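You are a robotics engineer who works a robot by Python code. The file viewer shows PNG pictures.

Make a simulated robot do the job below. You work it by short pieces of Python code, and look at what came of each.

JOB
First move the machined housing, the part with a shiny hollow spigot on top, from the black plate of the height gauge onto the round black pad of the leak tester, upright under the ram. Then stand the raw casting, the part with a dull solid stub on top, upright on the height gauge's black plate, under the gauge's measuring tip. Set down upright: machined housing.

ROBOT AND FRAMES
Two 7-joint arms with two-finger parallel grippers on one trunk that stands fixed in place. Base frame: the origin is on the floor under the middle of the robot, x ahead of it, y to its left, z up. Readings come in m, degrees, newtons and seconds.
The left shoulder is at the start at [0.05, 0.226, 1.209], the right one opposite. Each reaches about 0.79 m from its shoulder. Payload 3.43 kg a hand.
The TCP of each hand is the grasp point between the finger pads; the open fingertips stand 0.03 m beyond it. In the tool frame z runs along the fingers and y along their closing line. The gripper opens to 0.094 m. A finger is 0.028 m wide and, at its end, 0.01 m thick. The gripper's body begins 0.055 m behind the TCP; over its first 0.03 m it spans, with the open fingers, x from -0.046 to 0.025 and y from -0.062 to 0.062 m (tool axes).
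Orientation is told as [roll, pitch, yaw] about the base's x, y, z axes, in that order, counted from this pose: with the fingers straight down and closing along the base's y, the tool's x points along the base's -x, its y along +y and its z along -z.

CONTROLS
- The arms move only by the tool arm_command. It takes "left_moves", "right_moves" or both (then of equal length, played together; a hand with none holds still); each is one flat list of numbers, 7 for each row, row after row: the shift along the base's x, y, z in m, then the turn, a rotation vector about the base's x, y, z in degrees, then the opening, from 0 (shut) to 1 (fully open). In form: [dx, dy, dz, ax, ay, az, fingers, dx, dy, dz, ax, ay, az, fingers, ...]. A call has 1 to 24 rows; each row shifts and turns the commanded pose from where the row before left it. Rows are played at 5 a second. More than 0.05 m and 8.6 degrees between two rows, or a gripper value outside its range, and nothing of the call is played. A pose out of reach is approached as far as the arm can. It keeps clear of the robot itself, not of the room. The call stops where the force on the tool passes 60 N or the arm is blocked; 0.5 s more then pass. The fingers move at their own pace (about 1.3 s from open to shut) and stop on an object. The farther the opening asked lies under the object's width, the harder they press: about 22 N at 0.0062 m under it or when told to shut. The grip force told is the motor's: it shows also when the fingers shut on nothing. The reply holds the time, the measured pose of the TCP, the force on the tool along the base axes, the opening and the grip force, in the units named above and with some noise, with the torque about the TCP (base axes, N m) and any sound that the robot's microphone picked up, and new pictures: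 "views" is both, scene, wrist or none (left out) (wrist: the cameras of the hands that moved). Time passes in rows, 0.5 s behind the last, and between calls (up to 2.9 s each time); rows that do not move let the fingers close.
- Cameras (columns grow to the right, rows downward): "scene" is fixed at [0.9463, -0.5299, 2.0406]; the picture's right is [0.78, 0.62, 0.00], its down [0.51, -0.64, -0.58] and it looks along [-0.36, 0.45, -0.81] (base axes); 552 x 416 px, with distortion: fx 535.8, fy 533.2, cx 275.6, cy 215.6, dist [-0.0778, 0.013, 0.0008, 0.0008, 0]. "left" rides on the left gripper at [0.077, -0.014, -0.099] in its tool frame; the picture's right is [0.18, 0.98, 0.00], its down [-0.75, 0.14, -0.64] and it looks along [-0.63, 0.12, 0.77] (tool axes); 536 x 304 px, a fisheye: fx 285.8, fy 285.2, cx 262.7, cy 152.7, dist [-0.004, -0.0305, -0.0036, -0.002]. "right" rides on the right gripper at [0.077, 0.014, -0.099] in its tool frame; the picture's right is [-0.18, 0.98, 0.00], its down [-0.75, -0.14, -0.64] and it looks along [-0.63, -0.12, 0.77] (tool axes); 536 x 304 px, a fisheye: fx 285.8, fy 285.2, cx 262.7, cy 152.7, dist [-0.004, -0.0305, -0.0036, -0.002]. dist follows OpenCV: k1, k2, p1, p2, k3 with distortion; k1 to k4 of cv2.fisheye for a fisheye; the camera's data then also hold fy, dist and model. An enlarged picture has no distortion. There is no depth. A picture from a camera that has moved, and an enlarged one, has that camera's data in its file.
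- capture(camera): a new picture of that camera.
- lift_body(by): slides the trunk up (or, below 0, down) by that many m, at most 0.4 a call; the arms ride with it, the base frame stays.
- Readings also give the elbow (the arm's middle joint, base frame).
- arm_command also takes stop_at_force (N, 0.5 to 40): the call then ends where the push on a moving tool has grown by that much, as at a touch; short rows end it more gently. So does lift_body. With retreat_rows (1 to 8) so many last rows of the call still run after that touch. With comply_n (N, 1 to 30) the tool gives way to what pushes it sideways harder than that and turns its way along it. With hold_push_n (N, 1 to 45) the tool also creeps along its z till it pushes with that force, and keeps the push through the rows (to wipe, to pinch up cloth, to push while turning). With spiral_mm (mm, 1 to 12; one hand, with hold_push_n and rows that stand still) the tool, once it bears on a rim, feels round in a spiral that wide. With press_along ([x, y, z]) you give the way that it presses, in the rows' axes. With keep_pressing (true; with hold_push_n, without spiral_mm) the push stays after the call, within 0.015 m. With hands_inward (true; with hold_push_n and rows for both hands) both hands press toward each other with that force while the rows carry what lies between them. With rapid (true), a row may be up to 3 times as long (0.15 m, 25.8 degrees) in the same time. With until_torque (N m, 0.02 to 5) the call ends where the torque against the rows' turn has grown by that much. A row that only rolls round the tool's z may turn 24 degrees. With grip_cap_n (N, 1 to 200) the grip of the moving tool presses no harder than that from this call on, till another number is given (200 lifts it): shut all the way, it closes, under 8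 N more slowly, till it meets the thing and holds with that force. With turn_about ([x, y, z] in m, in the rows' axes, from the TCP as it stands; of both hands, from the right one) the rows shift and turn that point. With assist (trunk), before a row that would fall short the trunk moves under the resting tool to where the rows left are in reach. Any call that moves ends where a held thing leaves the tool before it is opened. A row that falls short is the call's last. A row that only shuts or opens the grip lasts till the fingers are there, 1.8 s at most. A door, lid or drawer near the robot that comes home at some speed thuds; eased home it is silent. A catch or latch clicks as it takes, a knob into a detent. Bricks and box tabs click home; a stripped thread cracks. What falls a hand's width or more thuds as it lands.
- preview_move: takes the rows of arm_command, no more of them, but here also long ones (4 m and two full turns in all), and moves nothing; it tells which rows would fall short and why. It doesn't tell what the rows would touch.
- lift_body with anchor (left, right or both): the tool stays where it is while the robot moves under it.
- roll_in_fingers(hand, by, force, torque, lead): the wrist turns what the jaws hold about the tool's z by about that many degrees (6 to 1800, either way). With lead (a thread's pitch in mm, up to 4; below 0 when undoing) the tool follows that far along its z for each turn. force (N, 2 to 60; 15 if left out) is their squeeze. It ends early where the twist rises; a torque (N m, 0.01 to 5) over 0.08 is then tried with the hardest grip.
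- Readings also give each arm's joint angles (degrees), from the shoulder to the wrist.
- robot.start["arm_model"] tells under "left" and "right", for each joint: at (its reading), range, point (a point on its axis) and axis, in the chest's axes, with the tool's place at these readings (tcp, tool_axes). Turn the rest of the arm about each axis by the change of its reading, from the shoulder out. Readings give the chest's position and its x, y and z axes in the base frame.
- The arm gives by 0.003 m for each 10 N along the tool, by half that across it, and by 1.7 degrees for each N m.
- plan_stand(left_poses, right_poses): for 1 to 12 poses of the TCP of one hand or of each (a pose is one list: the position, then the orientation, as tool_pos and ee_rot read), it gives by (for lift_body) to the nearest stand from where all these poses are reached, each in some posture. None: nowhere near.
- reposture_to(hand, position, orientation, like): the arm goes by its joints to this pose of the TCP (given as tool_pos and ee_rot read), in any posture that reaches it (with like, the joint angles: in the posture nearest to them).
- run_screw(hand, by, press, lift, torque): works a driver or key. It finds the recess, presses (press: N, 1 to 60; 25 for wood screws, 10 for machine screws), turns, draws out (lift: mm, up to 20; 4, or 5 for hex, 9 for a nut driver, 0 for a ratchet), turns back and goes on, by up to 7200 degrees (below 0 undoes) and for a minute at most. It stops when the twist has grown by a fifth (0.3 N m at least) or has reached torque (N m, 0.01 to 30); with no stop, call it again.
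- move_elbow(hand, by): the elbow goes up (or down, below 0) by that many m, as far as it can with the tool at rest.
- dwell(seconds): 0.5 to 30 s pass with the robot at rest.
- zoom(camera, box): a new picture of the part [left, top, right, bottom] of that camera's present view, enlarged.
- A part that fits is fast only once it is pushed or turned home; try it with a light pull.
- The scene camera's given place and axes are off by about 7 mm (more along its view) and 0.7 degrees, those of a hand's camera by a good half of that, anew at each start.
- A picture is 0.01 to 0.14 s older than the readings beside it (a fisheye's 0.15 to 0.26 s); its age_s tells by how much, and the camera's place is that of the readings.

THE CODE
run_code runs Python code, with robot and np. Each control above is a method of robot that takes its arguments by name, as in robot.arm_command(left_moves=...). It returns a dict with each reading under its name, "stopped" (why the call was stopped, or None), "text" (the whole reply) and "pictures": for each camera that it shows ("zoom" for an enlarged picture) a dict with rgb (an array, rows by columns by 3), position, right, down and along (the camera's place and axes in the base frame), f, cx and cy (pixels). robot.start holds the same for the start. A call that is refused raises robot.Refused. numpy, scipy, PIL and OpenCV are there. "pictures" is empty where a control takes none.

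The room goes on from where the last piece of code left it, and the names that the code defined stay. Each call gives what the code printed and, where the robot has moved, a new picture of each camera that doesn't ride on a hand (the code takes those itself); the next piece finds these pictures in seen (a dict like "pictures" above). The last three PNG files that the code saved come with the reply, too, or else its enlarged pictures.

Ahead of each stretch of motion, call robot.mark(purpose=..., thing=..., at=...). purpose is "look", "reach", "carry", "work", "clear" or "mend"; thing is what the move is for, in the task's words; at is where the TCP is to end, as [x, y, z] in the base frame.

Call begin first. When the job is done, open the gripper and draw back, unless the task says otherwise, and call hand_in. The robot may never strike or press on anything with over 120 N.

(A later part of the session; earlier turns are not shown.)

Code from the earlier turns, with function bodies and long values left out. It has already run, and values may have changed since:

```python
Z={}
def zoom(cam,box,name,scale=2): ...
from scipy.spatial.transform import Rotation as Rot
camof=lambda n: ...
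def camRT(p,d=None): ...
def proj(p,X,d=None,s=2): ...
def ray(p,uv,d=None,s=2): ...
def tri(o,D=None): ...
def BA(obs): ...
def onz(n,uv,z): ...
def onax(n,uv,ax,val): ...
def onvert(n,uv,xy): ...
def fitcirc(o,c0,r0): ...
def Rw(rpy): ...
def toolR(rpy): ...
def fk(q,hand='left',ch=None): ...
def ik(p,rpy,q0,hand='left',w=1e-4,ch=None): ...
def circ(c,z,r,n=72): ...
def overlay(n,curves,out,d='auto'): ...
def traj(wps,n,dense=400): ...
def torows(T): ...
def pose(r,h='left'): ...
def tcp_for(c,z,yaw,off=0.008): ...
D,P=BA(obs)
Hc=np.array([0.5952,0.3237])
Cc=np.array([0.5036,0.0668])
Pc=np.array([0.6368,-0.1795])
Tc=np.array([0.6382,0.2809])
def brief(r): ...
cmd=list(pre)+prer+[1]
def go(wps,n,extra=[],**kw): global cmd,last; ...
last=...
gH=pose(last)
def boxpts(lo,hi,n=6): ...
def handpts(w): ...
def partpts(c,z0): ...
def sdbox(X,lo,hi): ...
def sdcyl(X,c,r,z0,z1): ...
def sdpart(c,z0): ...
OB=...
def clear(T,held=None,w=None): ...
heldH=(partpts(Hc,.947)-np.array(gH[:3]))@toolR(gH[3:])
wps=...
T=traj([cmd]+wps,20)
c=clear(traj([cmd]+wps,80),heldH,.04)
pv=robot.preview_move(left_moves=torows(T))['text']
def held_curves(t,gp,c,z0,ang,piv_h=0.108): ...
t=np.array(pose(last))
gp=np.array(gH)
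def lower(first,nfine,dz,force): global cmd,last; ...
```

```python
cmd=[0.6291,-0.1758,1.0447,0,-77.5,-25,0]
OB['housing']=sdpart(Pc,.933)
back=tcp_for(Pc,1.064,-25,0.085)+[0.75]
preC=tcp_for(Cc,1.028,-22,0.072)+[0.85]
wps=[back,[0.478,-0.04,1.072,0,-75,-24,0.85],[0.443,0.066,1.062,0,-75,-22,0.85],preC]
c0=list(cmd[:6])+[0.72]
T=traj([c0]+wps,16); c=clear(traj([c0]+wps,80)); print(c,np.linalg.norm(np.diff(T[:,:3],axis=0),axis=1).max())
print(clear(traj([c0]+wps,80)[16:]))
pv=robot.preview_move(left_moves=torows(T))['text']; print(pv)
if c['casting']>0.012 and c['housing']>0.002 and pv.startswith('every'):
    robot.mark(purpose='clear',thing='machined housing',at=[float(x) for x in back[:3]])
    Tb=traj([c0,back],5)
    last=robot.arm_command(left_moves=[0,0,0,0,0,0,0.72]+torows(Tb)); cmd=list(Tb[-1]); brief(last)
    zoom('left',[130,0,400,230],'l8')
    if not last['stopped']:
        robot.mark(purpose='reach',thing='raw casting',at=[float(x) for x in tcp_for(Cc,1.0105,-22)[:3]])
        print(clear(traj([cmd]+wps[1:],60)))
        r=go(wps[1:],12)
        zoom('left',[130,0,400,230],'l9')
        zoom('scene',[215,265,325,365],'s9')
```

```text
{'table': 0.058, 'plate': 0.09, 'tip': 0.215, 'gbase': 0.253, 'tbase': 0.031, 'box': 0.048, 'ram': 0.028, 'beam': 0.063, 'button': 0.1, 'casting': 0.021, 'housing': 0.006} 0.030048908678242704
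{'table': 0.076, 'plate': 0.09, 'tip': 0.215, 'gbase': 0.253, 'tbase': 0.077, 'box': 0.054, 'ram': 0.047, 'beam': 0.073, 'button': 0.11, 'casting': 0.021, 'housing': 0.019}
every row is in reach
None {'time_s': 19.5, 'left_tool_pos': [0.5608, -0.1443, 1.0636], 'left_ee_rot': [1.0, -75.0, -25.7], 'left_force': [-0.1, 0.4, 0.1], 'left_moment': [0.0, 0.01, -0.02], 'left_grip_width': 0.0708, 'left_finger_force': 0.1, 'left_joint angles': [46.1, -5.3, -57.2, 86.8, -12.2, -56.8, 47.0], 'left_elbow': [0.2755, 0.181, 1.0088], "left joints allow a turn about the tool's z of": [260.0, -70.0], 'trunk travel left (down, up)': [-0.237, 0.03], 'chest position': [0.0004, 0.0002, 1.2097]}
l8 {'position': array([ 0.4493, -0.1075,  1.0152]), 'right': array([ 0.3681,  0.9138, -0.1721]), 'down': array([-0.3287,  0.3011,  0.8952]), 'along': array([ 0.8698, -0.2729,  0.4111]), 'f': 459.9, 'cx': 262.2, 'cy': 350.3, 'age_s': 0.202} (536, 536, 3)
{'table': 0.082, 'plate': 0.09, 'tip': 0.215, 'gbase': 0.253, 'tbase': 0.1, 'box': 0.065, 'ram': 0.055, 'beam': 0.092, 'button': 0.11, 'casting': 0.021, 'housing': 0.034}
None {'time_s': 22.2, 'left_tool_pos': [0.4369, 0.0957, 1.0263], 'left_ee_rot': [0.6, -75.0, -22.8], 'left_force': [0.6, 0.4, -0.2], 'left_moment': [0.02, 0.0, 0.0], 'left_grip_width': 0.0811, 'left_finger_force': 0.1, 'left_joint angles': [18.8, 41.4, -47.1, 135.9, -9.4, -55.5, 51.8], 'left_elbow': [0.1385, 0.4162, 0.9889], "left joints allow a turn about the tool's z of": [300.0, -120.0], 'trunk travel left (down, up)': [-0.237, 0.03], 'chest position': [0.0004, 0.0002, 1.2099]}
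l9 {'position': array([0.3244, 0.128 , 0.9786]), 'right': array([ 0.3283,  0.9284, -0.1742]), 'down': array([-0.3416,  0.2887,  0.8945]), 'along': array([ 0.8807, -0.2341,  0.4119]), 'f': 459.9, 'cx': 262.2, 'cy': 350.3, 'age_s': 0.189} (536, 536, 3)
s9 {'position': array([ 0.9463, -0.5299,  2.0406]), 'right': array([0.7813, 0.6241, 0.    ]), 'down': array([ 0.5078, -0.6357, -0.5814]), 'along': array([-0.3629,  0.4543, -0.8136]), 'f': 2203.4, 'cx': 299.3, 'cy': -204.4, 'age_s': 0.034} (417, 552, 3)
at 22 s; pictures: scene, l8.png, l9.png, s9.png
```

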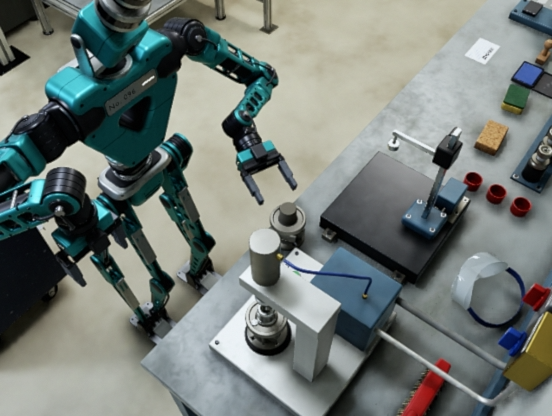

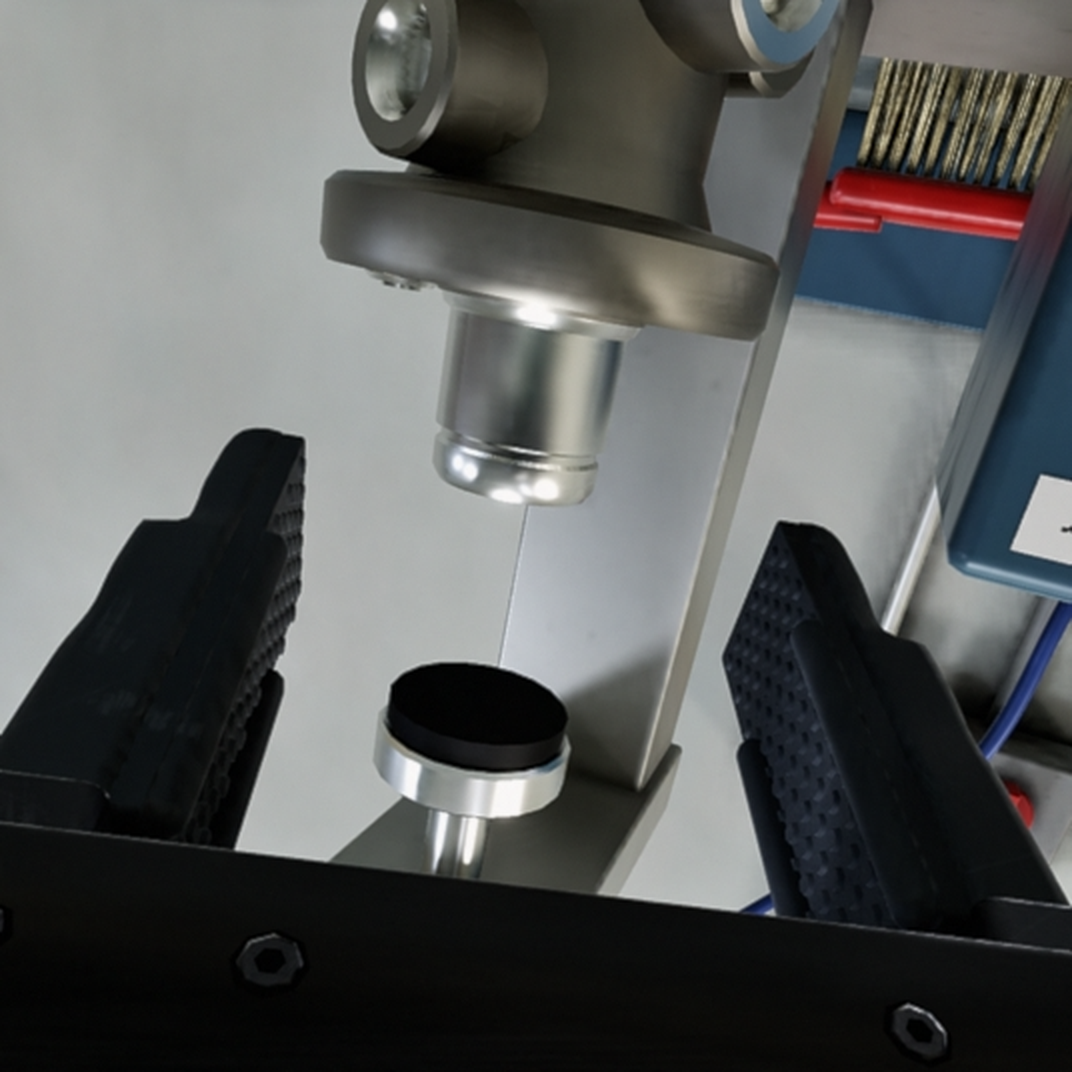

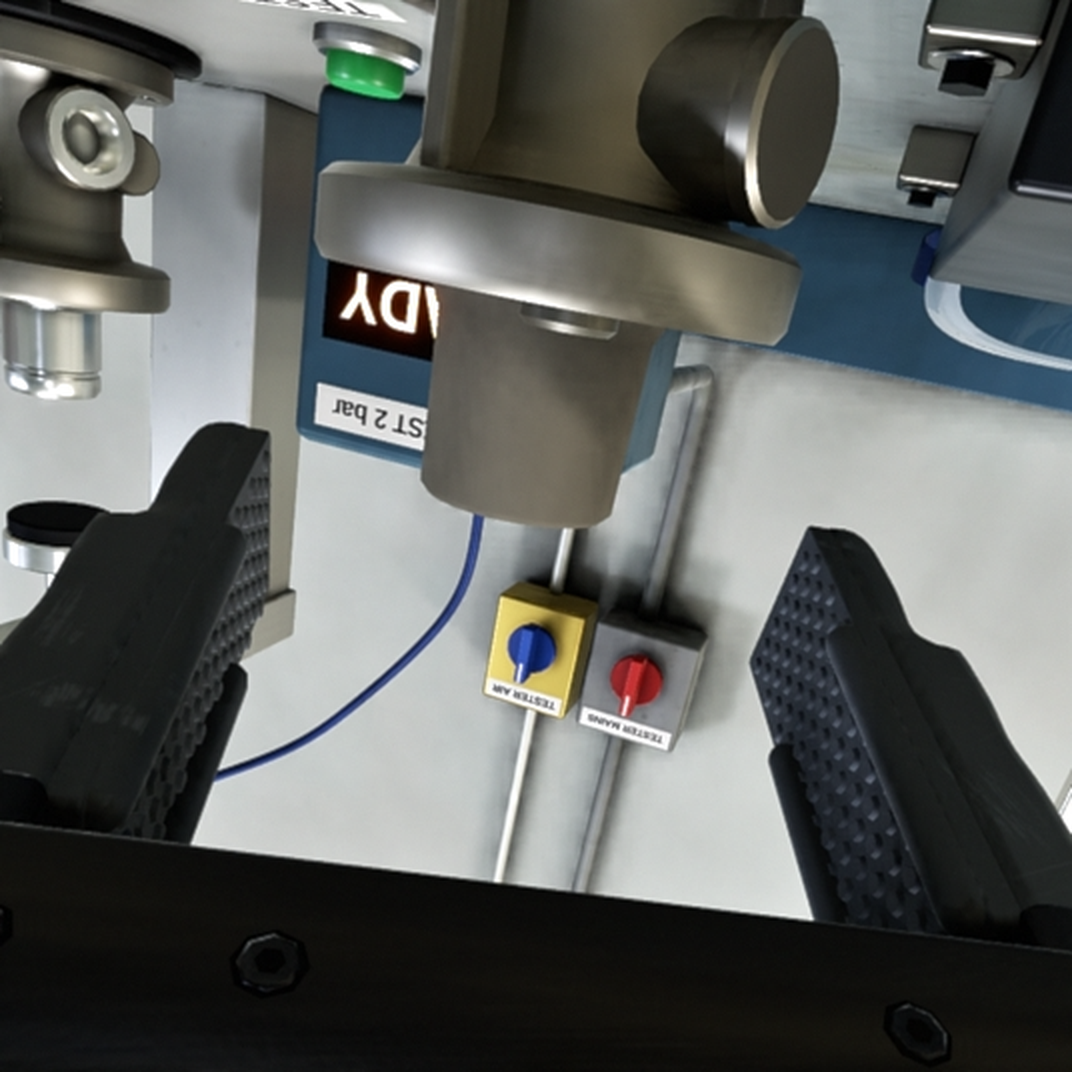

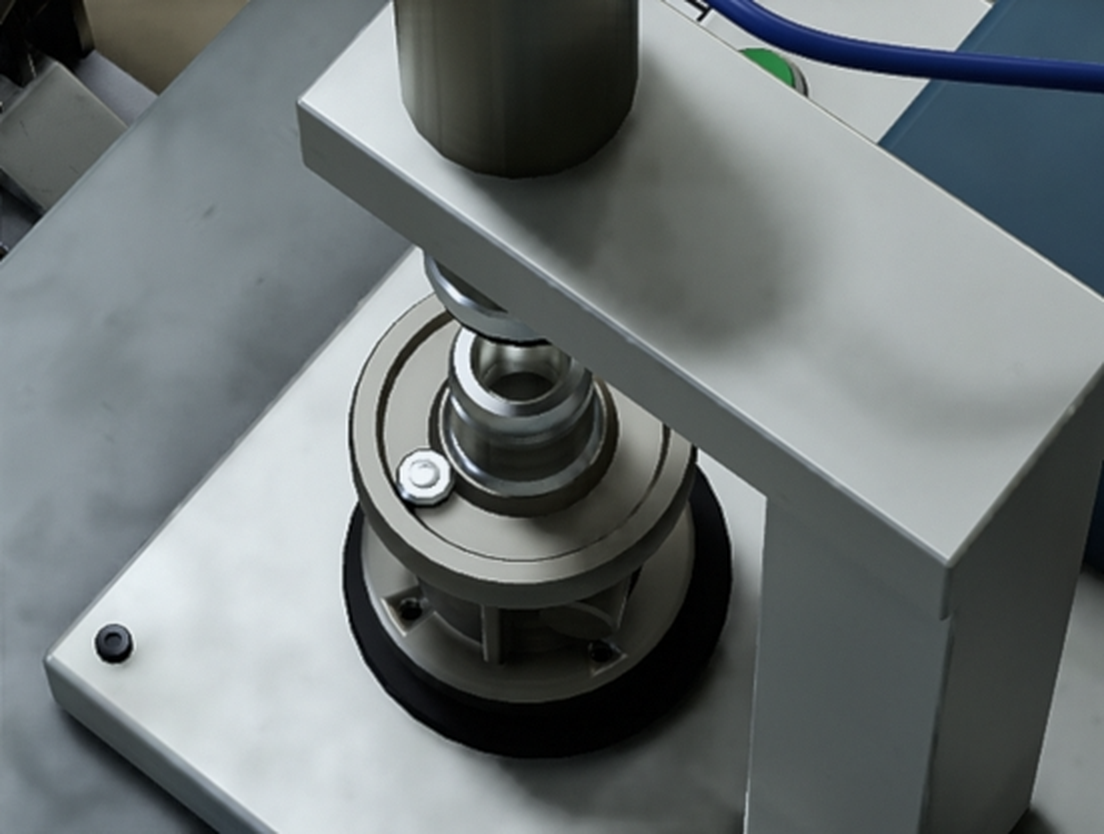

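```python
a=onvert('l9',(518,499),Cc); print(a,onvert('l9',(550,300),Cc))
if np.linalg.norm(a-[Cc[0],Cc[1],1.0217])<0.004:
    g=tcp_for(Cc,1.0098,-22)
    r=go([tcp_for(Cc,1.0135,-22,0.042)+[0.78],g+[0.68]],6)
    if not r['stopped']:
        last=robot.arm_command(left_moves=[0,0,0,0,0,0,0]); cmd[6]=0; brief(last); gC=pose(last)
        zoom('left',[130,0,400,230],'l10')
        if 0.035<last['left_grip_width']<0.05:
            robot.mark(purpose='carry',thing='raw casting',at=[float(x) for x in tcp_for(Tc,1.0575,-10)[:3]])
            r=go([[g[0],g[1],1.025,0,-75,-22,0],[g[0],g[1]+0.003,1.058,0,-75,-22,0]],6)
            zoom('left',[130,0,400,230],'l11')
    zoom('scene',[235,160,350,260],'s11')
```

```text
[0.5046 0.0697 1.019 ] [0.5044 0.0692 0.9816]
at 22 s; pictures: none, as the robot has not moved
```

```python
Hrel=np.array([0.6284+0.008*np.cos(np.radians(25)),-0.1765-0.008*np.sin(np.radians(25))])
print(Hrel,1.045+0.0117,onvert('l8',(513,481),Hrel),onvert('l8',(540,299),Hrel))
overlay('l9',[circ(Cc,.9835,.0424),circ(Cc,1.0217,.0187)],'o1.png')
overlay('l8',[circ(Hrel,1.0567-.0373,.0424),circ(Hrel,1.0567,.0157),circ(Pc,1.111,.022)],'o2.png')
```

```text
[ 0.6357 -0.1799] 1.0567 [ 0.636  -0.1789  1.0541] [ 0.6358 -0.1796  1.0184]
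at 22 s; pictures: o1.png, o2.png
```

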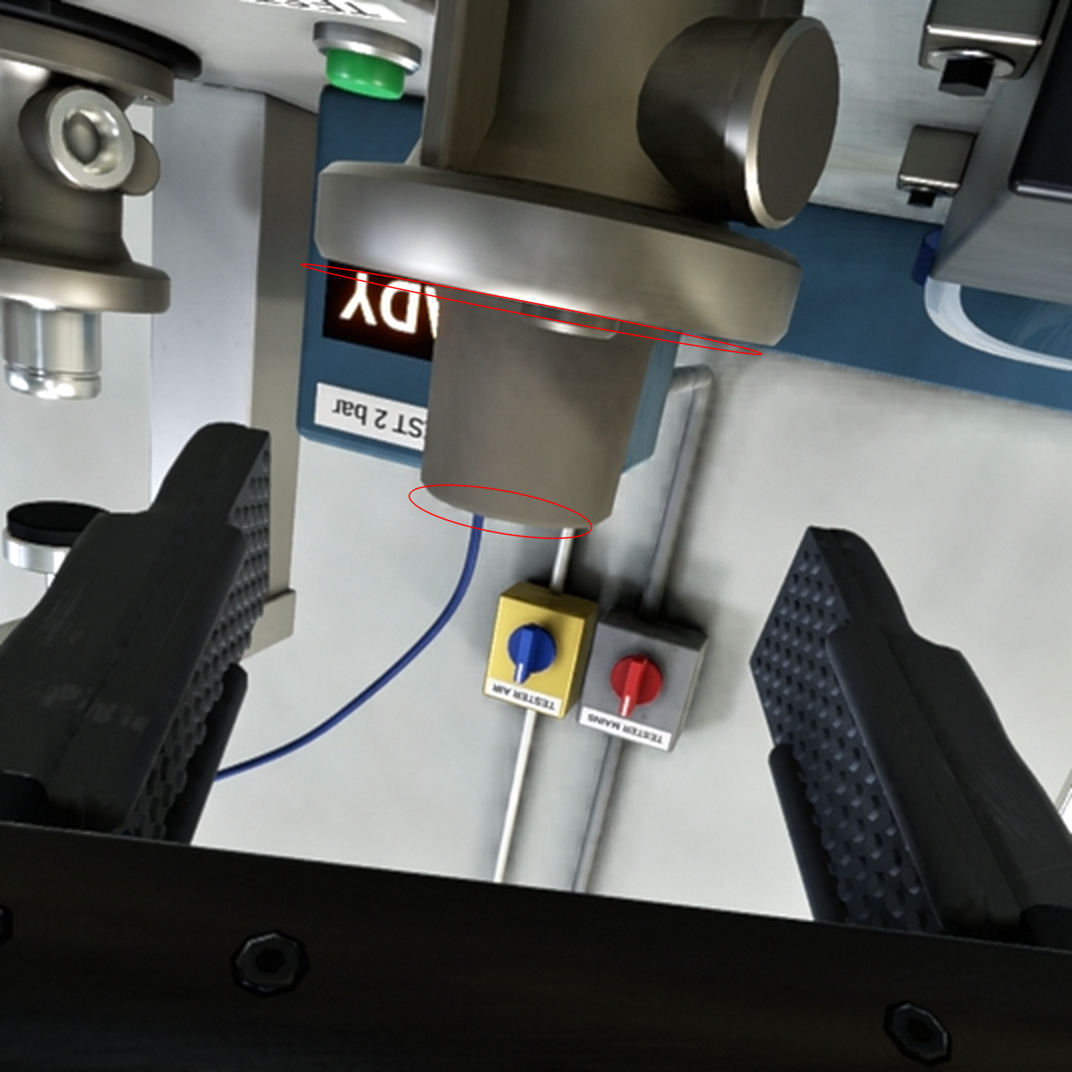

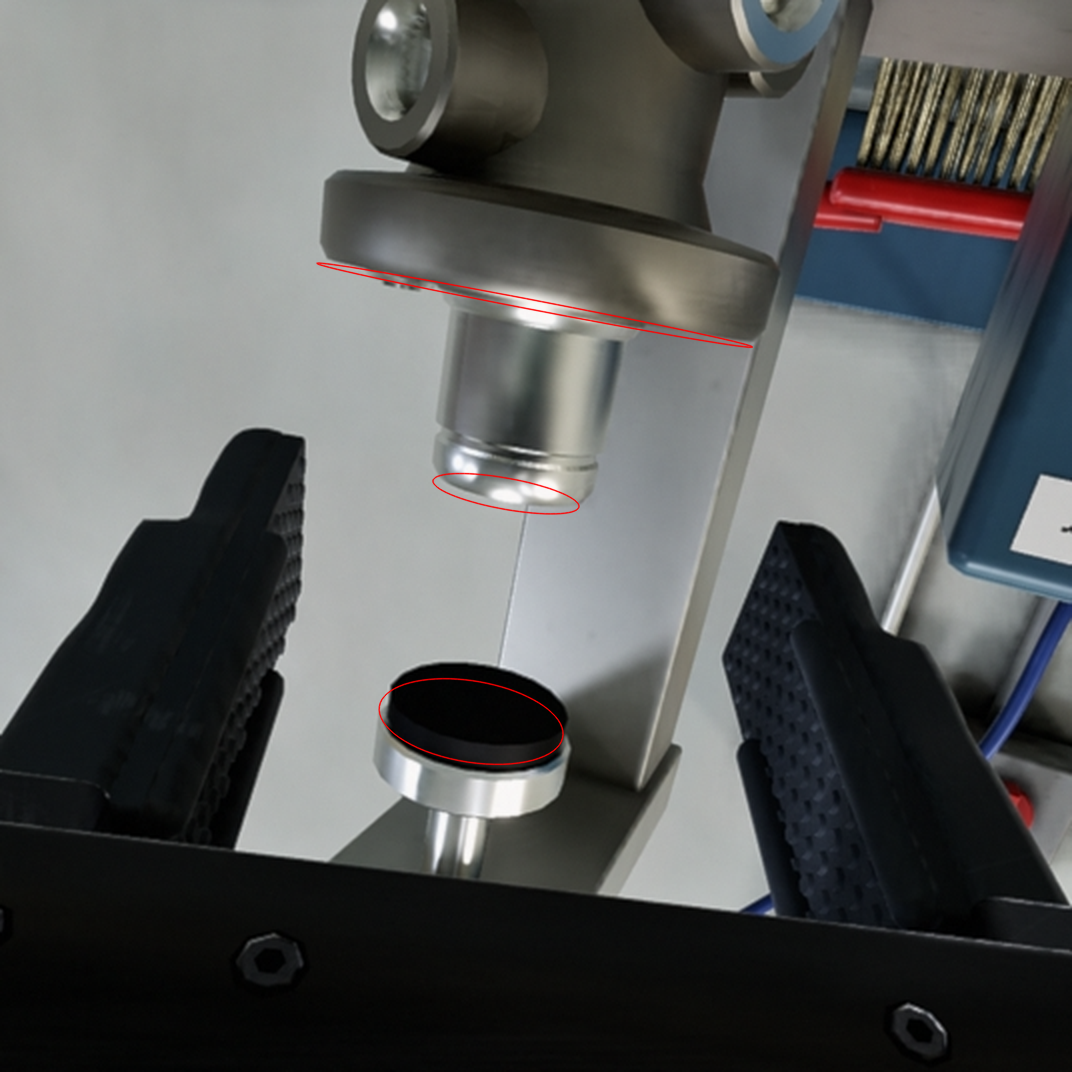

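```python
Cc=np.array([0.5042,0.0683])
g=tcp_for(Cc,1.0092,-22)
robot.mark(purpose='reach',thing='raw casting',at=[float(x) for x in g[:3]])
r=go([tcp_for(Cc,1.0135,-22,0.042)+[0.78],g+[0.68]],6)
if not r['stopped']:
    last=robot.arm_command(left_moves=[0,0,0,0,0,0,0]); cmd[6]=0; brief(last); gC=pose(last)
    zoom('left',[130,0,400,230],'l10')
    if 0.035<last['left_grip_width']<0.05:
        robot.mark(purpose='carry',thing='raw casting',at=[float(x) for x in tcp_for(Tc,1.057,-10)[:3]])
        r=go([[g[0],g[1],1.025,0,-75,-22,0],[g[0],g[1]+0.003,1.062,0,-75,-22,0]],6)
        zoom('left',[130,0,400,230],'l11')
zoom('scene',[235,160,350,260],'s11')
```

```text
None {'time_s': 24.0, 'left_tool_pos': [0.4979, 0.0711, 1.0096], 'left_ee_rot': [0.5, -75.0, -22.6], 'left_force': [-1.0, -0.3, -0.1], 'left_moment': [0.01, -0.01, -0.03], 'left_grip_width': 0.0627, 'left_finger_force': 0.1, 'left_joint angles': [25.6, 33.0, -48.7, 121.3, -7.3, -50.5, 49.1], 'left_elbow': [0.1753, 0.376, 0.9794], "left joints allow a turn about the tool's z of": [310.0, -110.0], 'trunk travel left (down, up)': [-0.237, 0.03], 'chest position': [0.0004, 0.0002, 1.2098]}
None {'time_s': 25.1, 'left_tool_pos': [0.4975, 0.0706, 1.0097], 'left_ee_rot': [0.4, -74.9, -22.5], 'left_force': [1.3, -2.6, 0.7], 'left_mean force': [0.51, -1.17, -0.12], 'left_moment': [0.01, 0.0, -0.02], 'left_grip_width': 0.0407, 'left_finger_force': 21.4, 'left_joint angles': [25.6, 33.0, -48.7, 121.4, -7.3, -50.4, 49.1], 'left_elbow': [0.1763, 0.3771, 0.9795], "left joints allow a turn about the tool's z of": [310.0, -110.0], 'trunk travel left (down, up)': [-0.237, 0.03], 'chest position': [0.0005, 0.0, 1.2099]}
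l10 {'position': array([0.384 , 0.1011, 0.9613]), 'right': array([ 0.3263,  0.9288, -0.176 ]), 'down': array([-0.3409,  0.2893,  0.8944]), 'along': array([ 0.8817, -0.2319,  0.4111]), 'f': 459.9, 'cx': 262.2, 'cy': 350.3, 'age_s': 0.179} (536, 536, 3)
None {'time_s': 26.6, 'left_tool_pos': [0.4978, 0.0747, 1.0609], 'left_ee_rot': [0.2, -74.8, -22.5], 'left_force': [0.3, -0.4, -7.7], 'left_moment': [0.0, 0.06, -0.03], 'left_grip_width': 0.0407, 'left_finger_force': 22.0, 'left_joint angles': [32.4, 34.1, -47.5, 126.3, 1.0, -58.5, 46.8], 'left_elbow': [0.2, 0.385, 0.9969], "left joints allow a turn about the tool's z of": [310.0, -110.0], 'trunk travel left (down, up)': [-0.237, 0.03], 'chest position': [0.001, 0.0007, 1.2096]}
l11 {'position': array([0.3844, 0.1048, 1.0131]), 'right': array([ 0.3265,  0.9286, -0.1762]), 'down': array([-0.3367,  0.2884,  0.8963]), 'along': array([ 0.8832, -0.2333,  0.4068]), 'f': 459.9, 'cx': 262.2, 'cy': 350.3, 'age_s': 0.208} (536, 536, 3)
s11 {'position': array([ 0.9463, -0.5299,  2.0406]), 'right': array([0.7813, 0.6241, 0.    ]), 'down': array([ 0.5078, -0.6357, -0.5814]), 'along': array([-0.3629,  0.4543, -0.8136]), 'f': 2218.7, 'cx': 205.6, 'cy': 231.9, 'age_s': 0.019} (417, 552, 3)
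at 27 s; pictures: scene, l10.png, l11.png, s11.png
```

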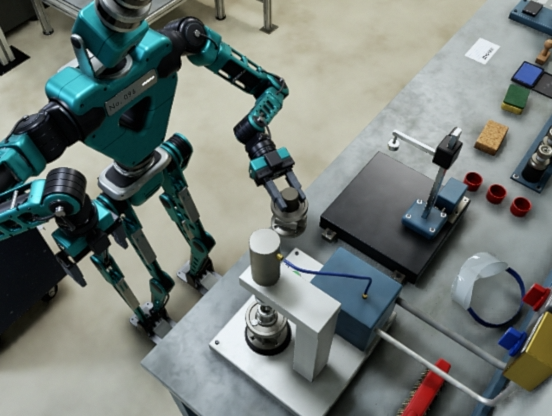

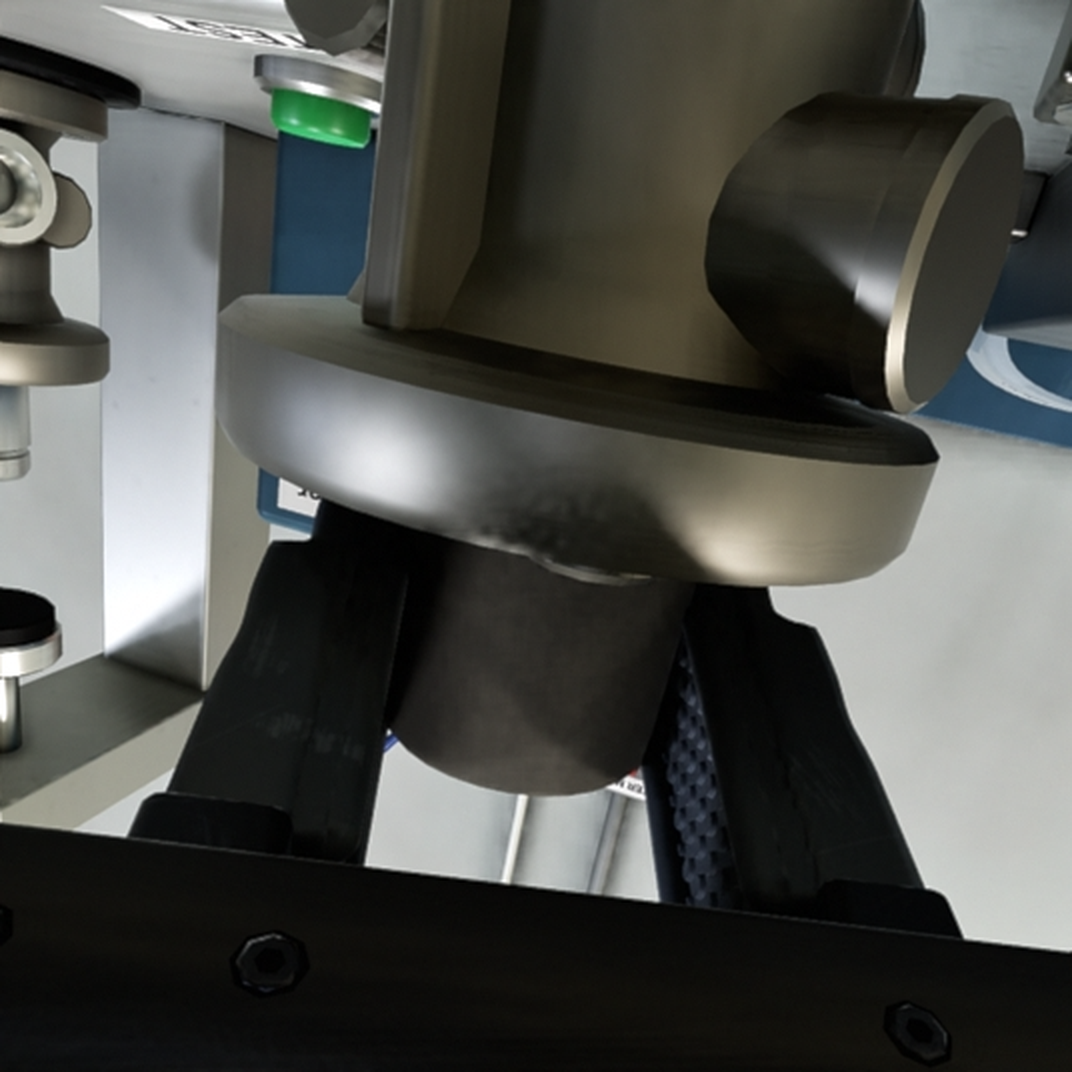

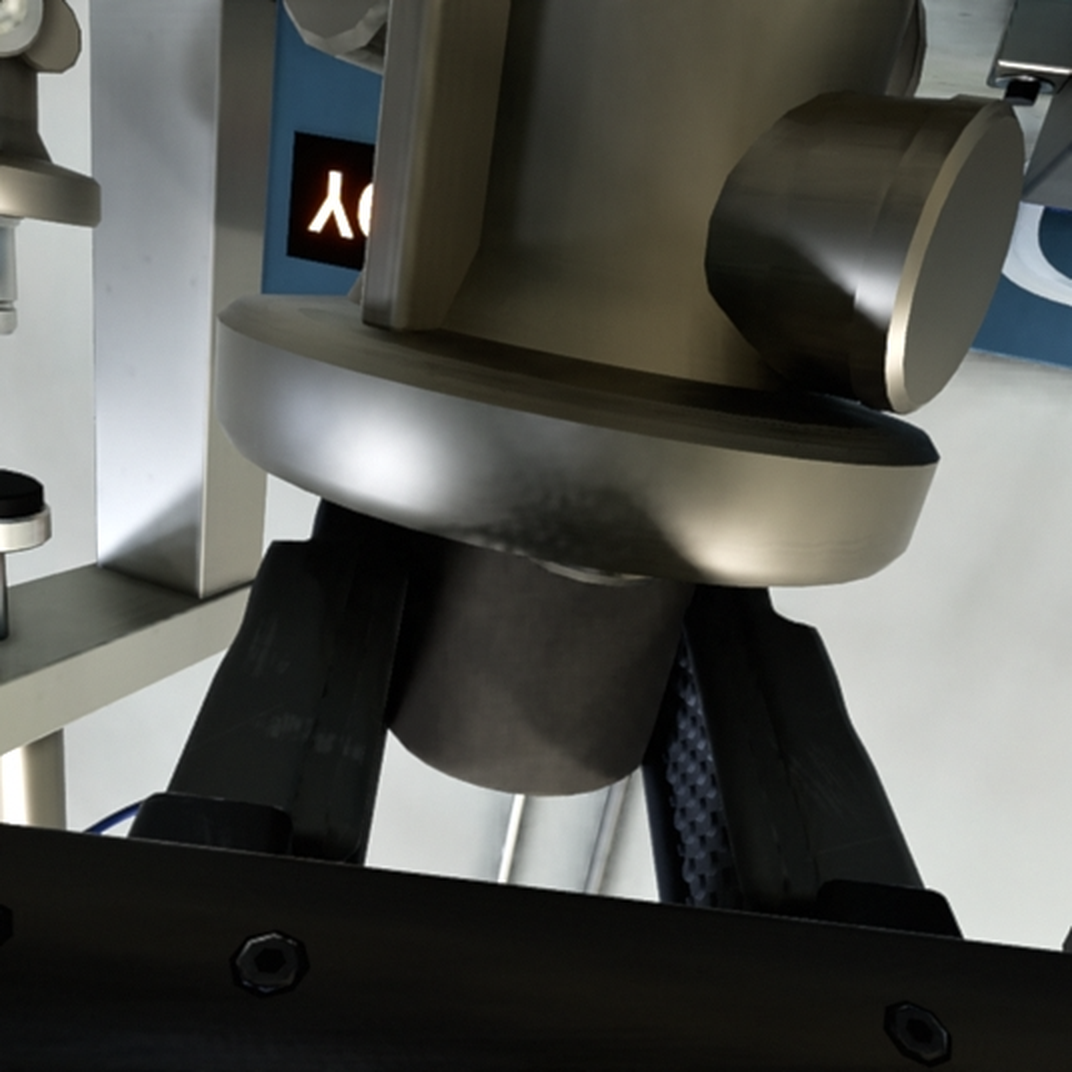

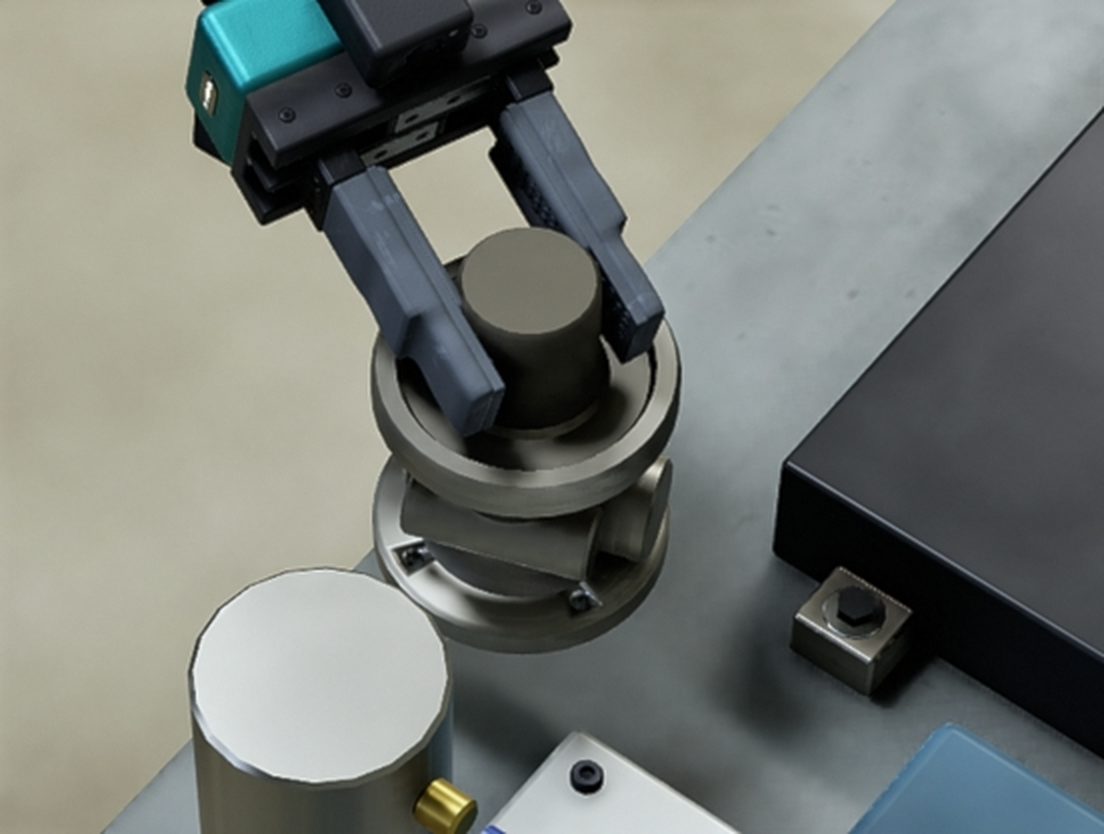

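```python
OB.pop('casting')
heldC=(partpts(Cc,.8992)-np.array(gC[:3]))@toolR(gC[3:])
wps=[[0.502,0.088,1.086,0,-75,-21,0],[0.545,0.19,1.094,0,-75,-16,0],[0.602,0.266,1.078,0,-75,-11,0],tcp_for(Tc,1.068,-10,0.0073)+[0]]
T=traj([cmd]+wps,15); c=clear(traj([cmd]+wps,80),heldC,.04); print(c,clear(traj([cmd]+wps,80)[:45],heldC,.04),np.linalg.norm(np.diff(T[:,:3],axis=0),axis=1).max())
pv=robot.preview_move(left_moves=torows(T))['text']; print(pv)
if min(v for k,v in c.items() if k!='plate')>0.012 and c['plate']>0.008 and pv.startswith('every'):
    r=go(wps,15)
    zoom('left',[130,0,400,230],'l12')
    zoom('scene',[335,120,435,215],'s12')
    t=np.array(pose(last)); z0=t[2]-(gC[2]-.8992)
    overlay('s12',[circ(Tc,z0+.01,.0436),circ(Tc,z0+.0843,.0424),circ(Tc,z0+.1225,.0187),circ(Tc,1.1526,.013)],'o1.png')
```

```text
{'table': 0.051, 'plate': 0.01, 'tip': 0.034, 'gbase': 0.031, 'tbase': 0.024, 'box': 0.123, 'ram': 0.22, 'beam': 0.216, 'button': 0.077, 'housing': 0.193} {'table': 0.051, 'plate': 0.032, 'tip': 0.064, 'gbase': 0.117, 'tbase': 0.024, 'box': 0.123, 'ram': 0.22, 'beam': 0.216, 'button': 0.077, 'housing': 0.193} 0.02423864666240658
every row is in reach
None {'time_s': 30.1, 'left_tool_pos': [0.6319, 0.2815, 1.066], 'left_ee_rot': [-0.4, -75.1, -9.7], 'left_force': [0.2, 0.1, -7.0], 'left_moment': [0.0, 0.06, -0.03], 'left_grip_width': 0.0405, 'left_finger_force': 21.5, 'left_joint angles': [39.7, 49.3, -37.5, 98.6, 23.2, -34.9, 38.1], 'left_elbow': [0.1941, 0.4461, 1.0602], "left joints allow a turn about the tool's z of": [310.0, -220.0], 'trunk travel left (down, up)': [-0.237, 0.03], 'chest position': [0.0012, 0.0009, 1.2099]}
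l12 {'position': array([0.5153, 0.2871, 1.019 ]), 'right': array([ 0.123 ,  0.976 , -0.1801]), 'down': array([-0.3946,  0.2146,  0.8934]), 'along': array([ 0.9106, -0.0388,  0.4115]), 'f': 459.9, 'cx': 262.2, 'cy': 350.3, 'age_s': 0.179} (536, 536, 3)
s12 {'position': array([ 0.9463, -0.5299,  2.0406]), 'right': array([0.7813, 0.6241, 0.    ]), 'down': array([ 0.5078, -0.6357, -0.5814]), 'along': array([-0.3629,  0.4543, -0.8136]), 'f': 2318.8, 'cx': -200.6, 'cy': 419.8, 'age_s': 0.024} (417, 552, 3)
at 30 s; pictures: scene, l12.png, s12.png, o1.png
```

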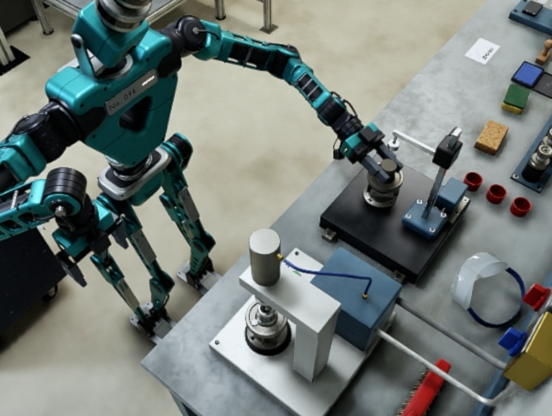

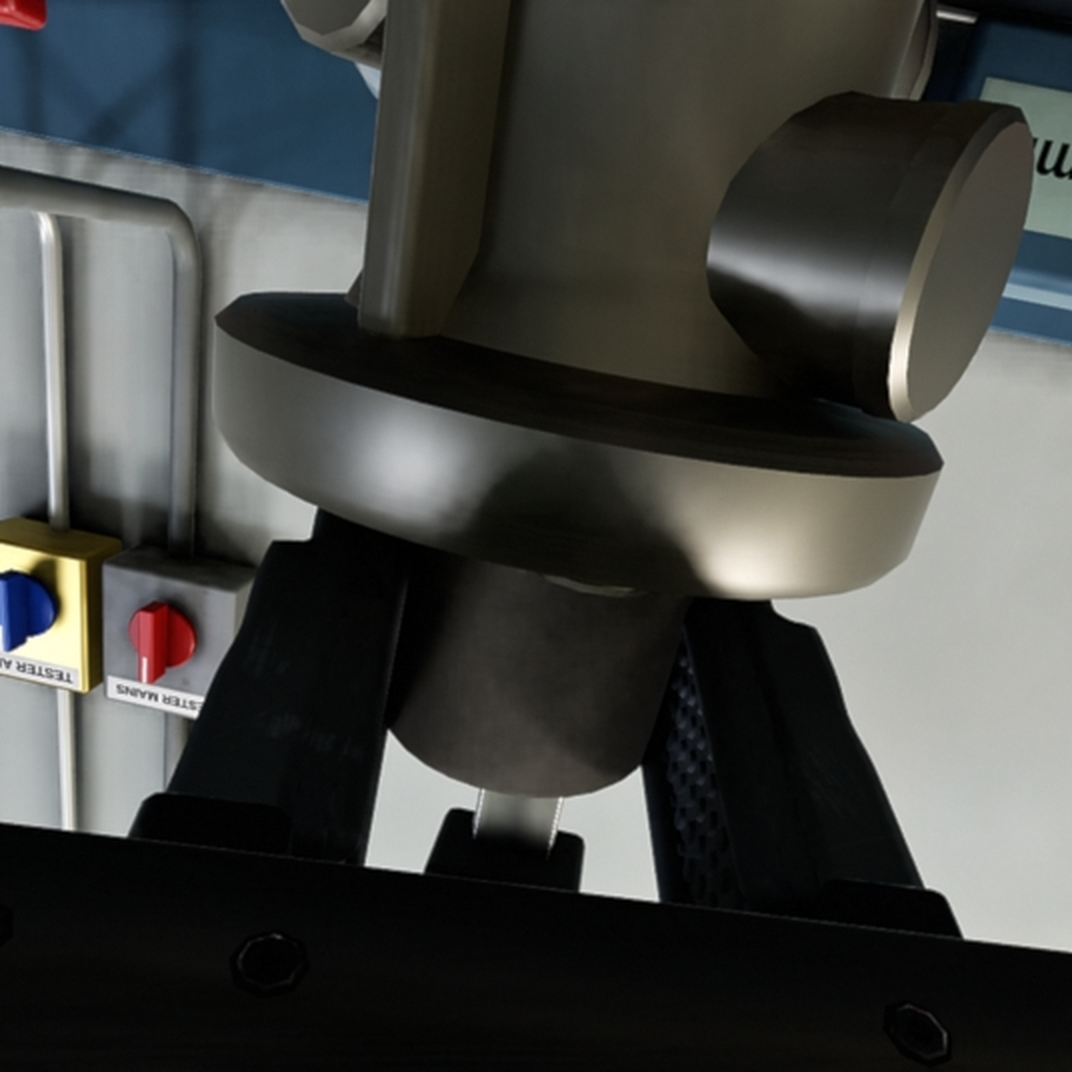

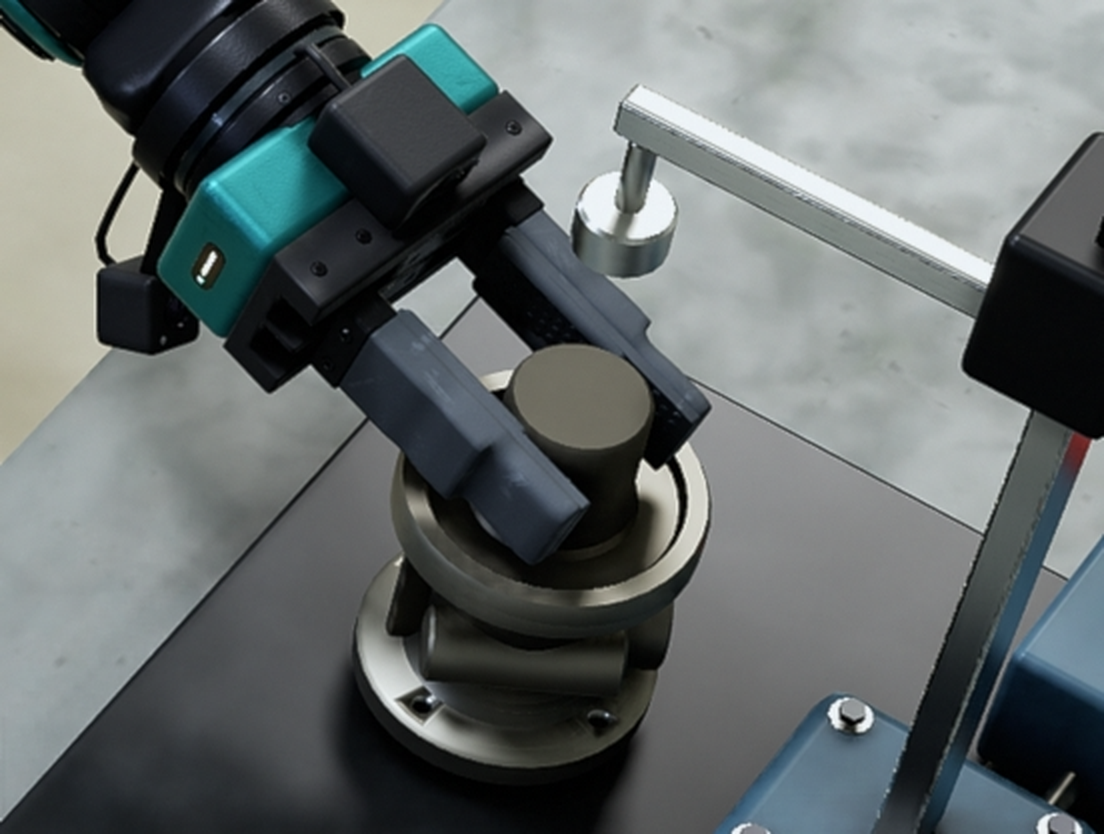

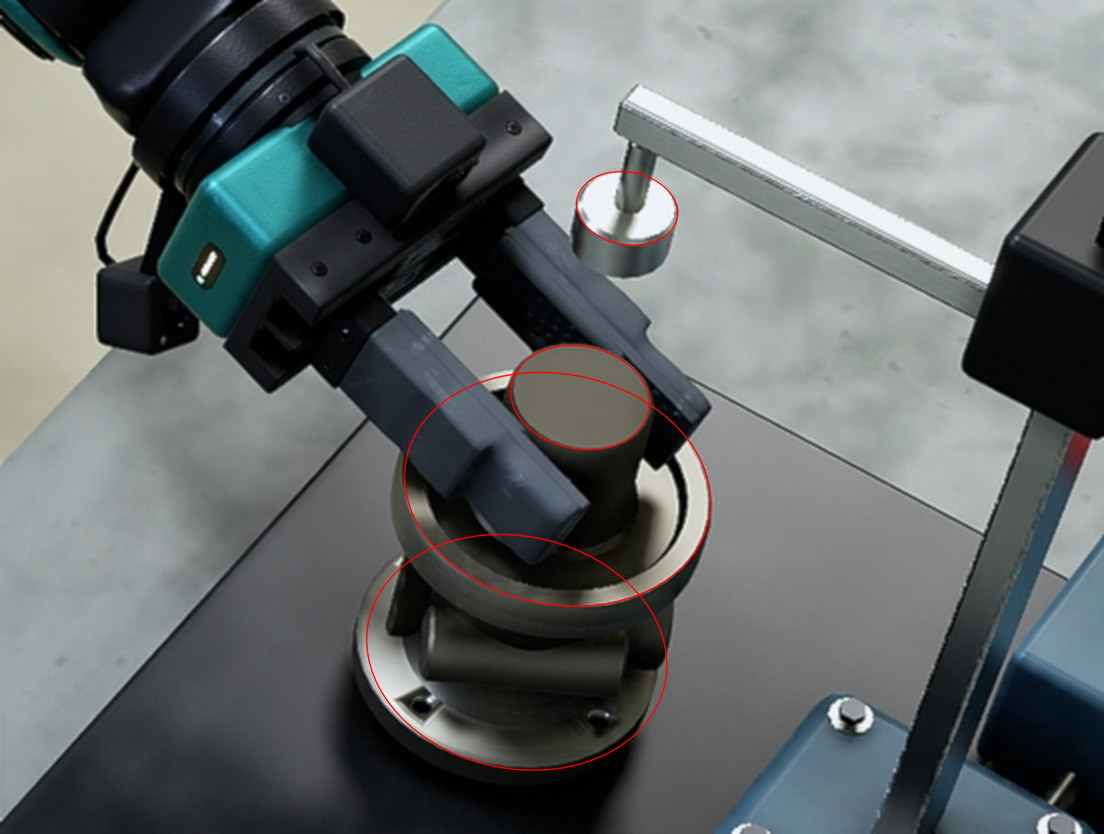

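```python
tgt=[cmd[0]+0.0008,cmd[1],1.0605,0,-76.6,-10,0]
r=lower(tgt,9,0.001,5)
zoom('left',[130,0,400,230],'l13')
zoom('scene',[335,120,435,215],'s13')
z0=.947
overlay('s13',[circ(Tc,z0+.01,.0436),circ(Tc,z0+.0843,.0424),circ(Tc,z0+.1225,.0187),circ(Tc,1.1526,.013)],'o1.png')
```

```text
stopped in row 8 (left hand): the force on the tool changed by as much as was asked; the commanded pose now lies on the row's line, as far along as the tool got {'time_s': 32.1, 'left_tool_pos': [0.6324, 0.2825, 1.0595], 'left_ee_rot': [0.4, -76.5, -10.4], 'left_force': [-0.6, 0.0, -3.1], 'left_moment': [0.0, -0.01, 0.0], 'left_grip_width': 0.0405, 'left_finger_force': 21.6, 'left_joint angles': [37.6, 48.3, -36.5, 97.7, 20.3, -32.4, 38.9], 'left_elbow': [0.1918, 0.4463, 1.0517], "left joints allow a turn about the tool's z of": [310.0, -220.0], 'trunk travel left (down, up)': [-0.238, 0.029], 'chest position': [0.0006, 0.0007, 1.2099], 'stopped in row 8 (left hand)': "the force on the tool changed by as much as was asked; the commanded pose now lies on the row's line, as far along as the tool got"}
l13 {'position': array([0.5176, 0.2896, 1.009 ]), 'right': array([ 0.1283,  0.9756, -0.178 ]), 'down': array([-0.4188,  0.2159,  0.882 ]), 'along': array([ 0.899 , -0.0386,  0.4363]), 'f': 459.9, 'cx': 262.2, 'cy': 350.3, 'age_s': 0.183} (536, 536, 3)
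s13 {'position': array([ 0.9463, -0.5299,  2.0406]), 'right': array([0.7813, 0.6241, 0.    ]), 'down': array([ 0.5078, -0.6357, -0.5814]), 'along': array([-0.3629,  0.4543, -0.8136]), 'f': 2318.8, 'cx': -200.6, 'cy': 419.8, 'age_s': 0.027} (417, 552, 3)
at 32 s; pictures: scene, l13.png, s13.png, o1.png
```

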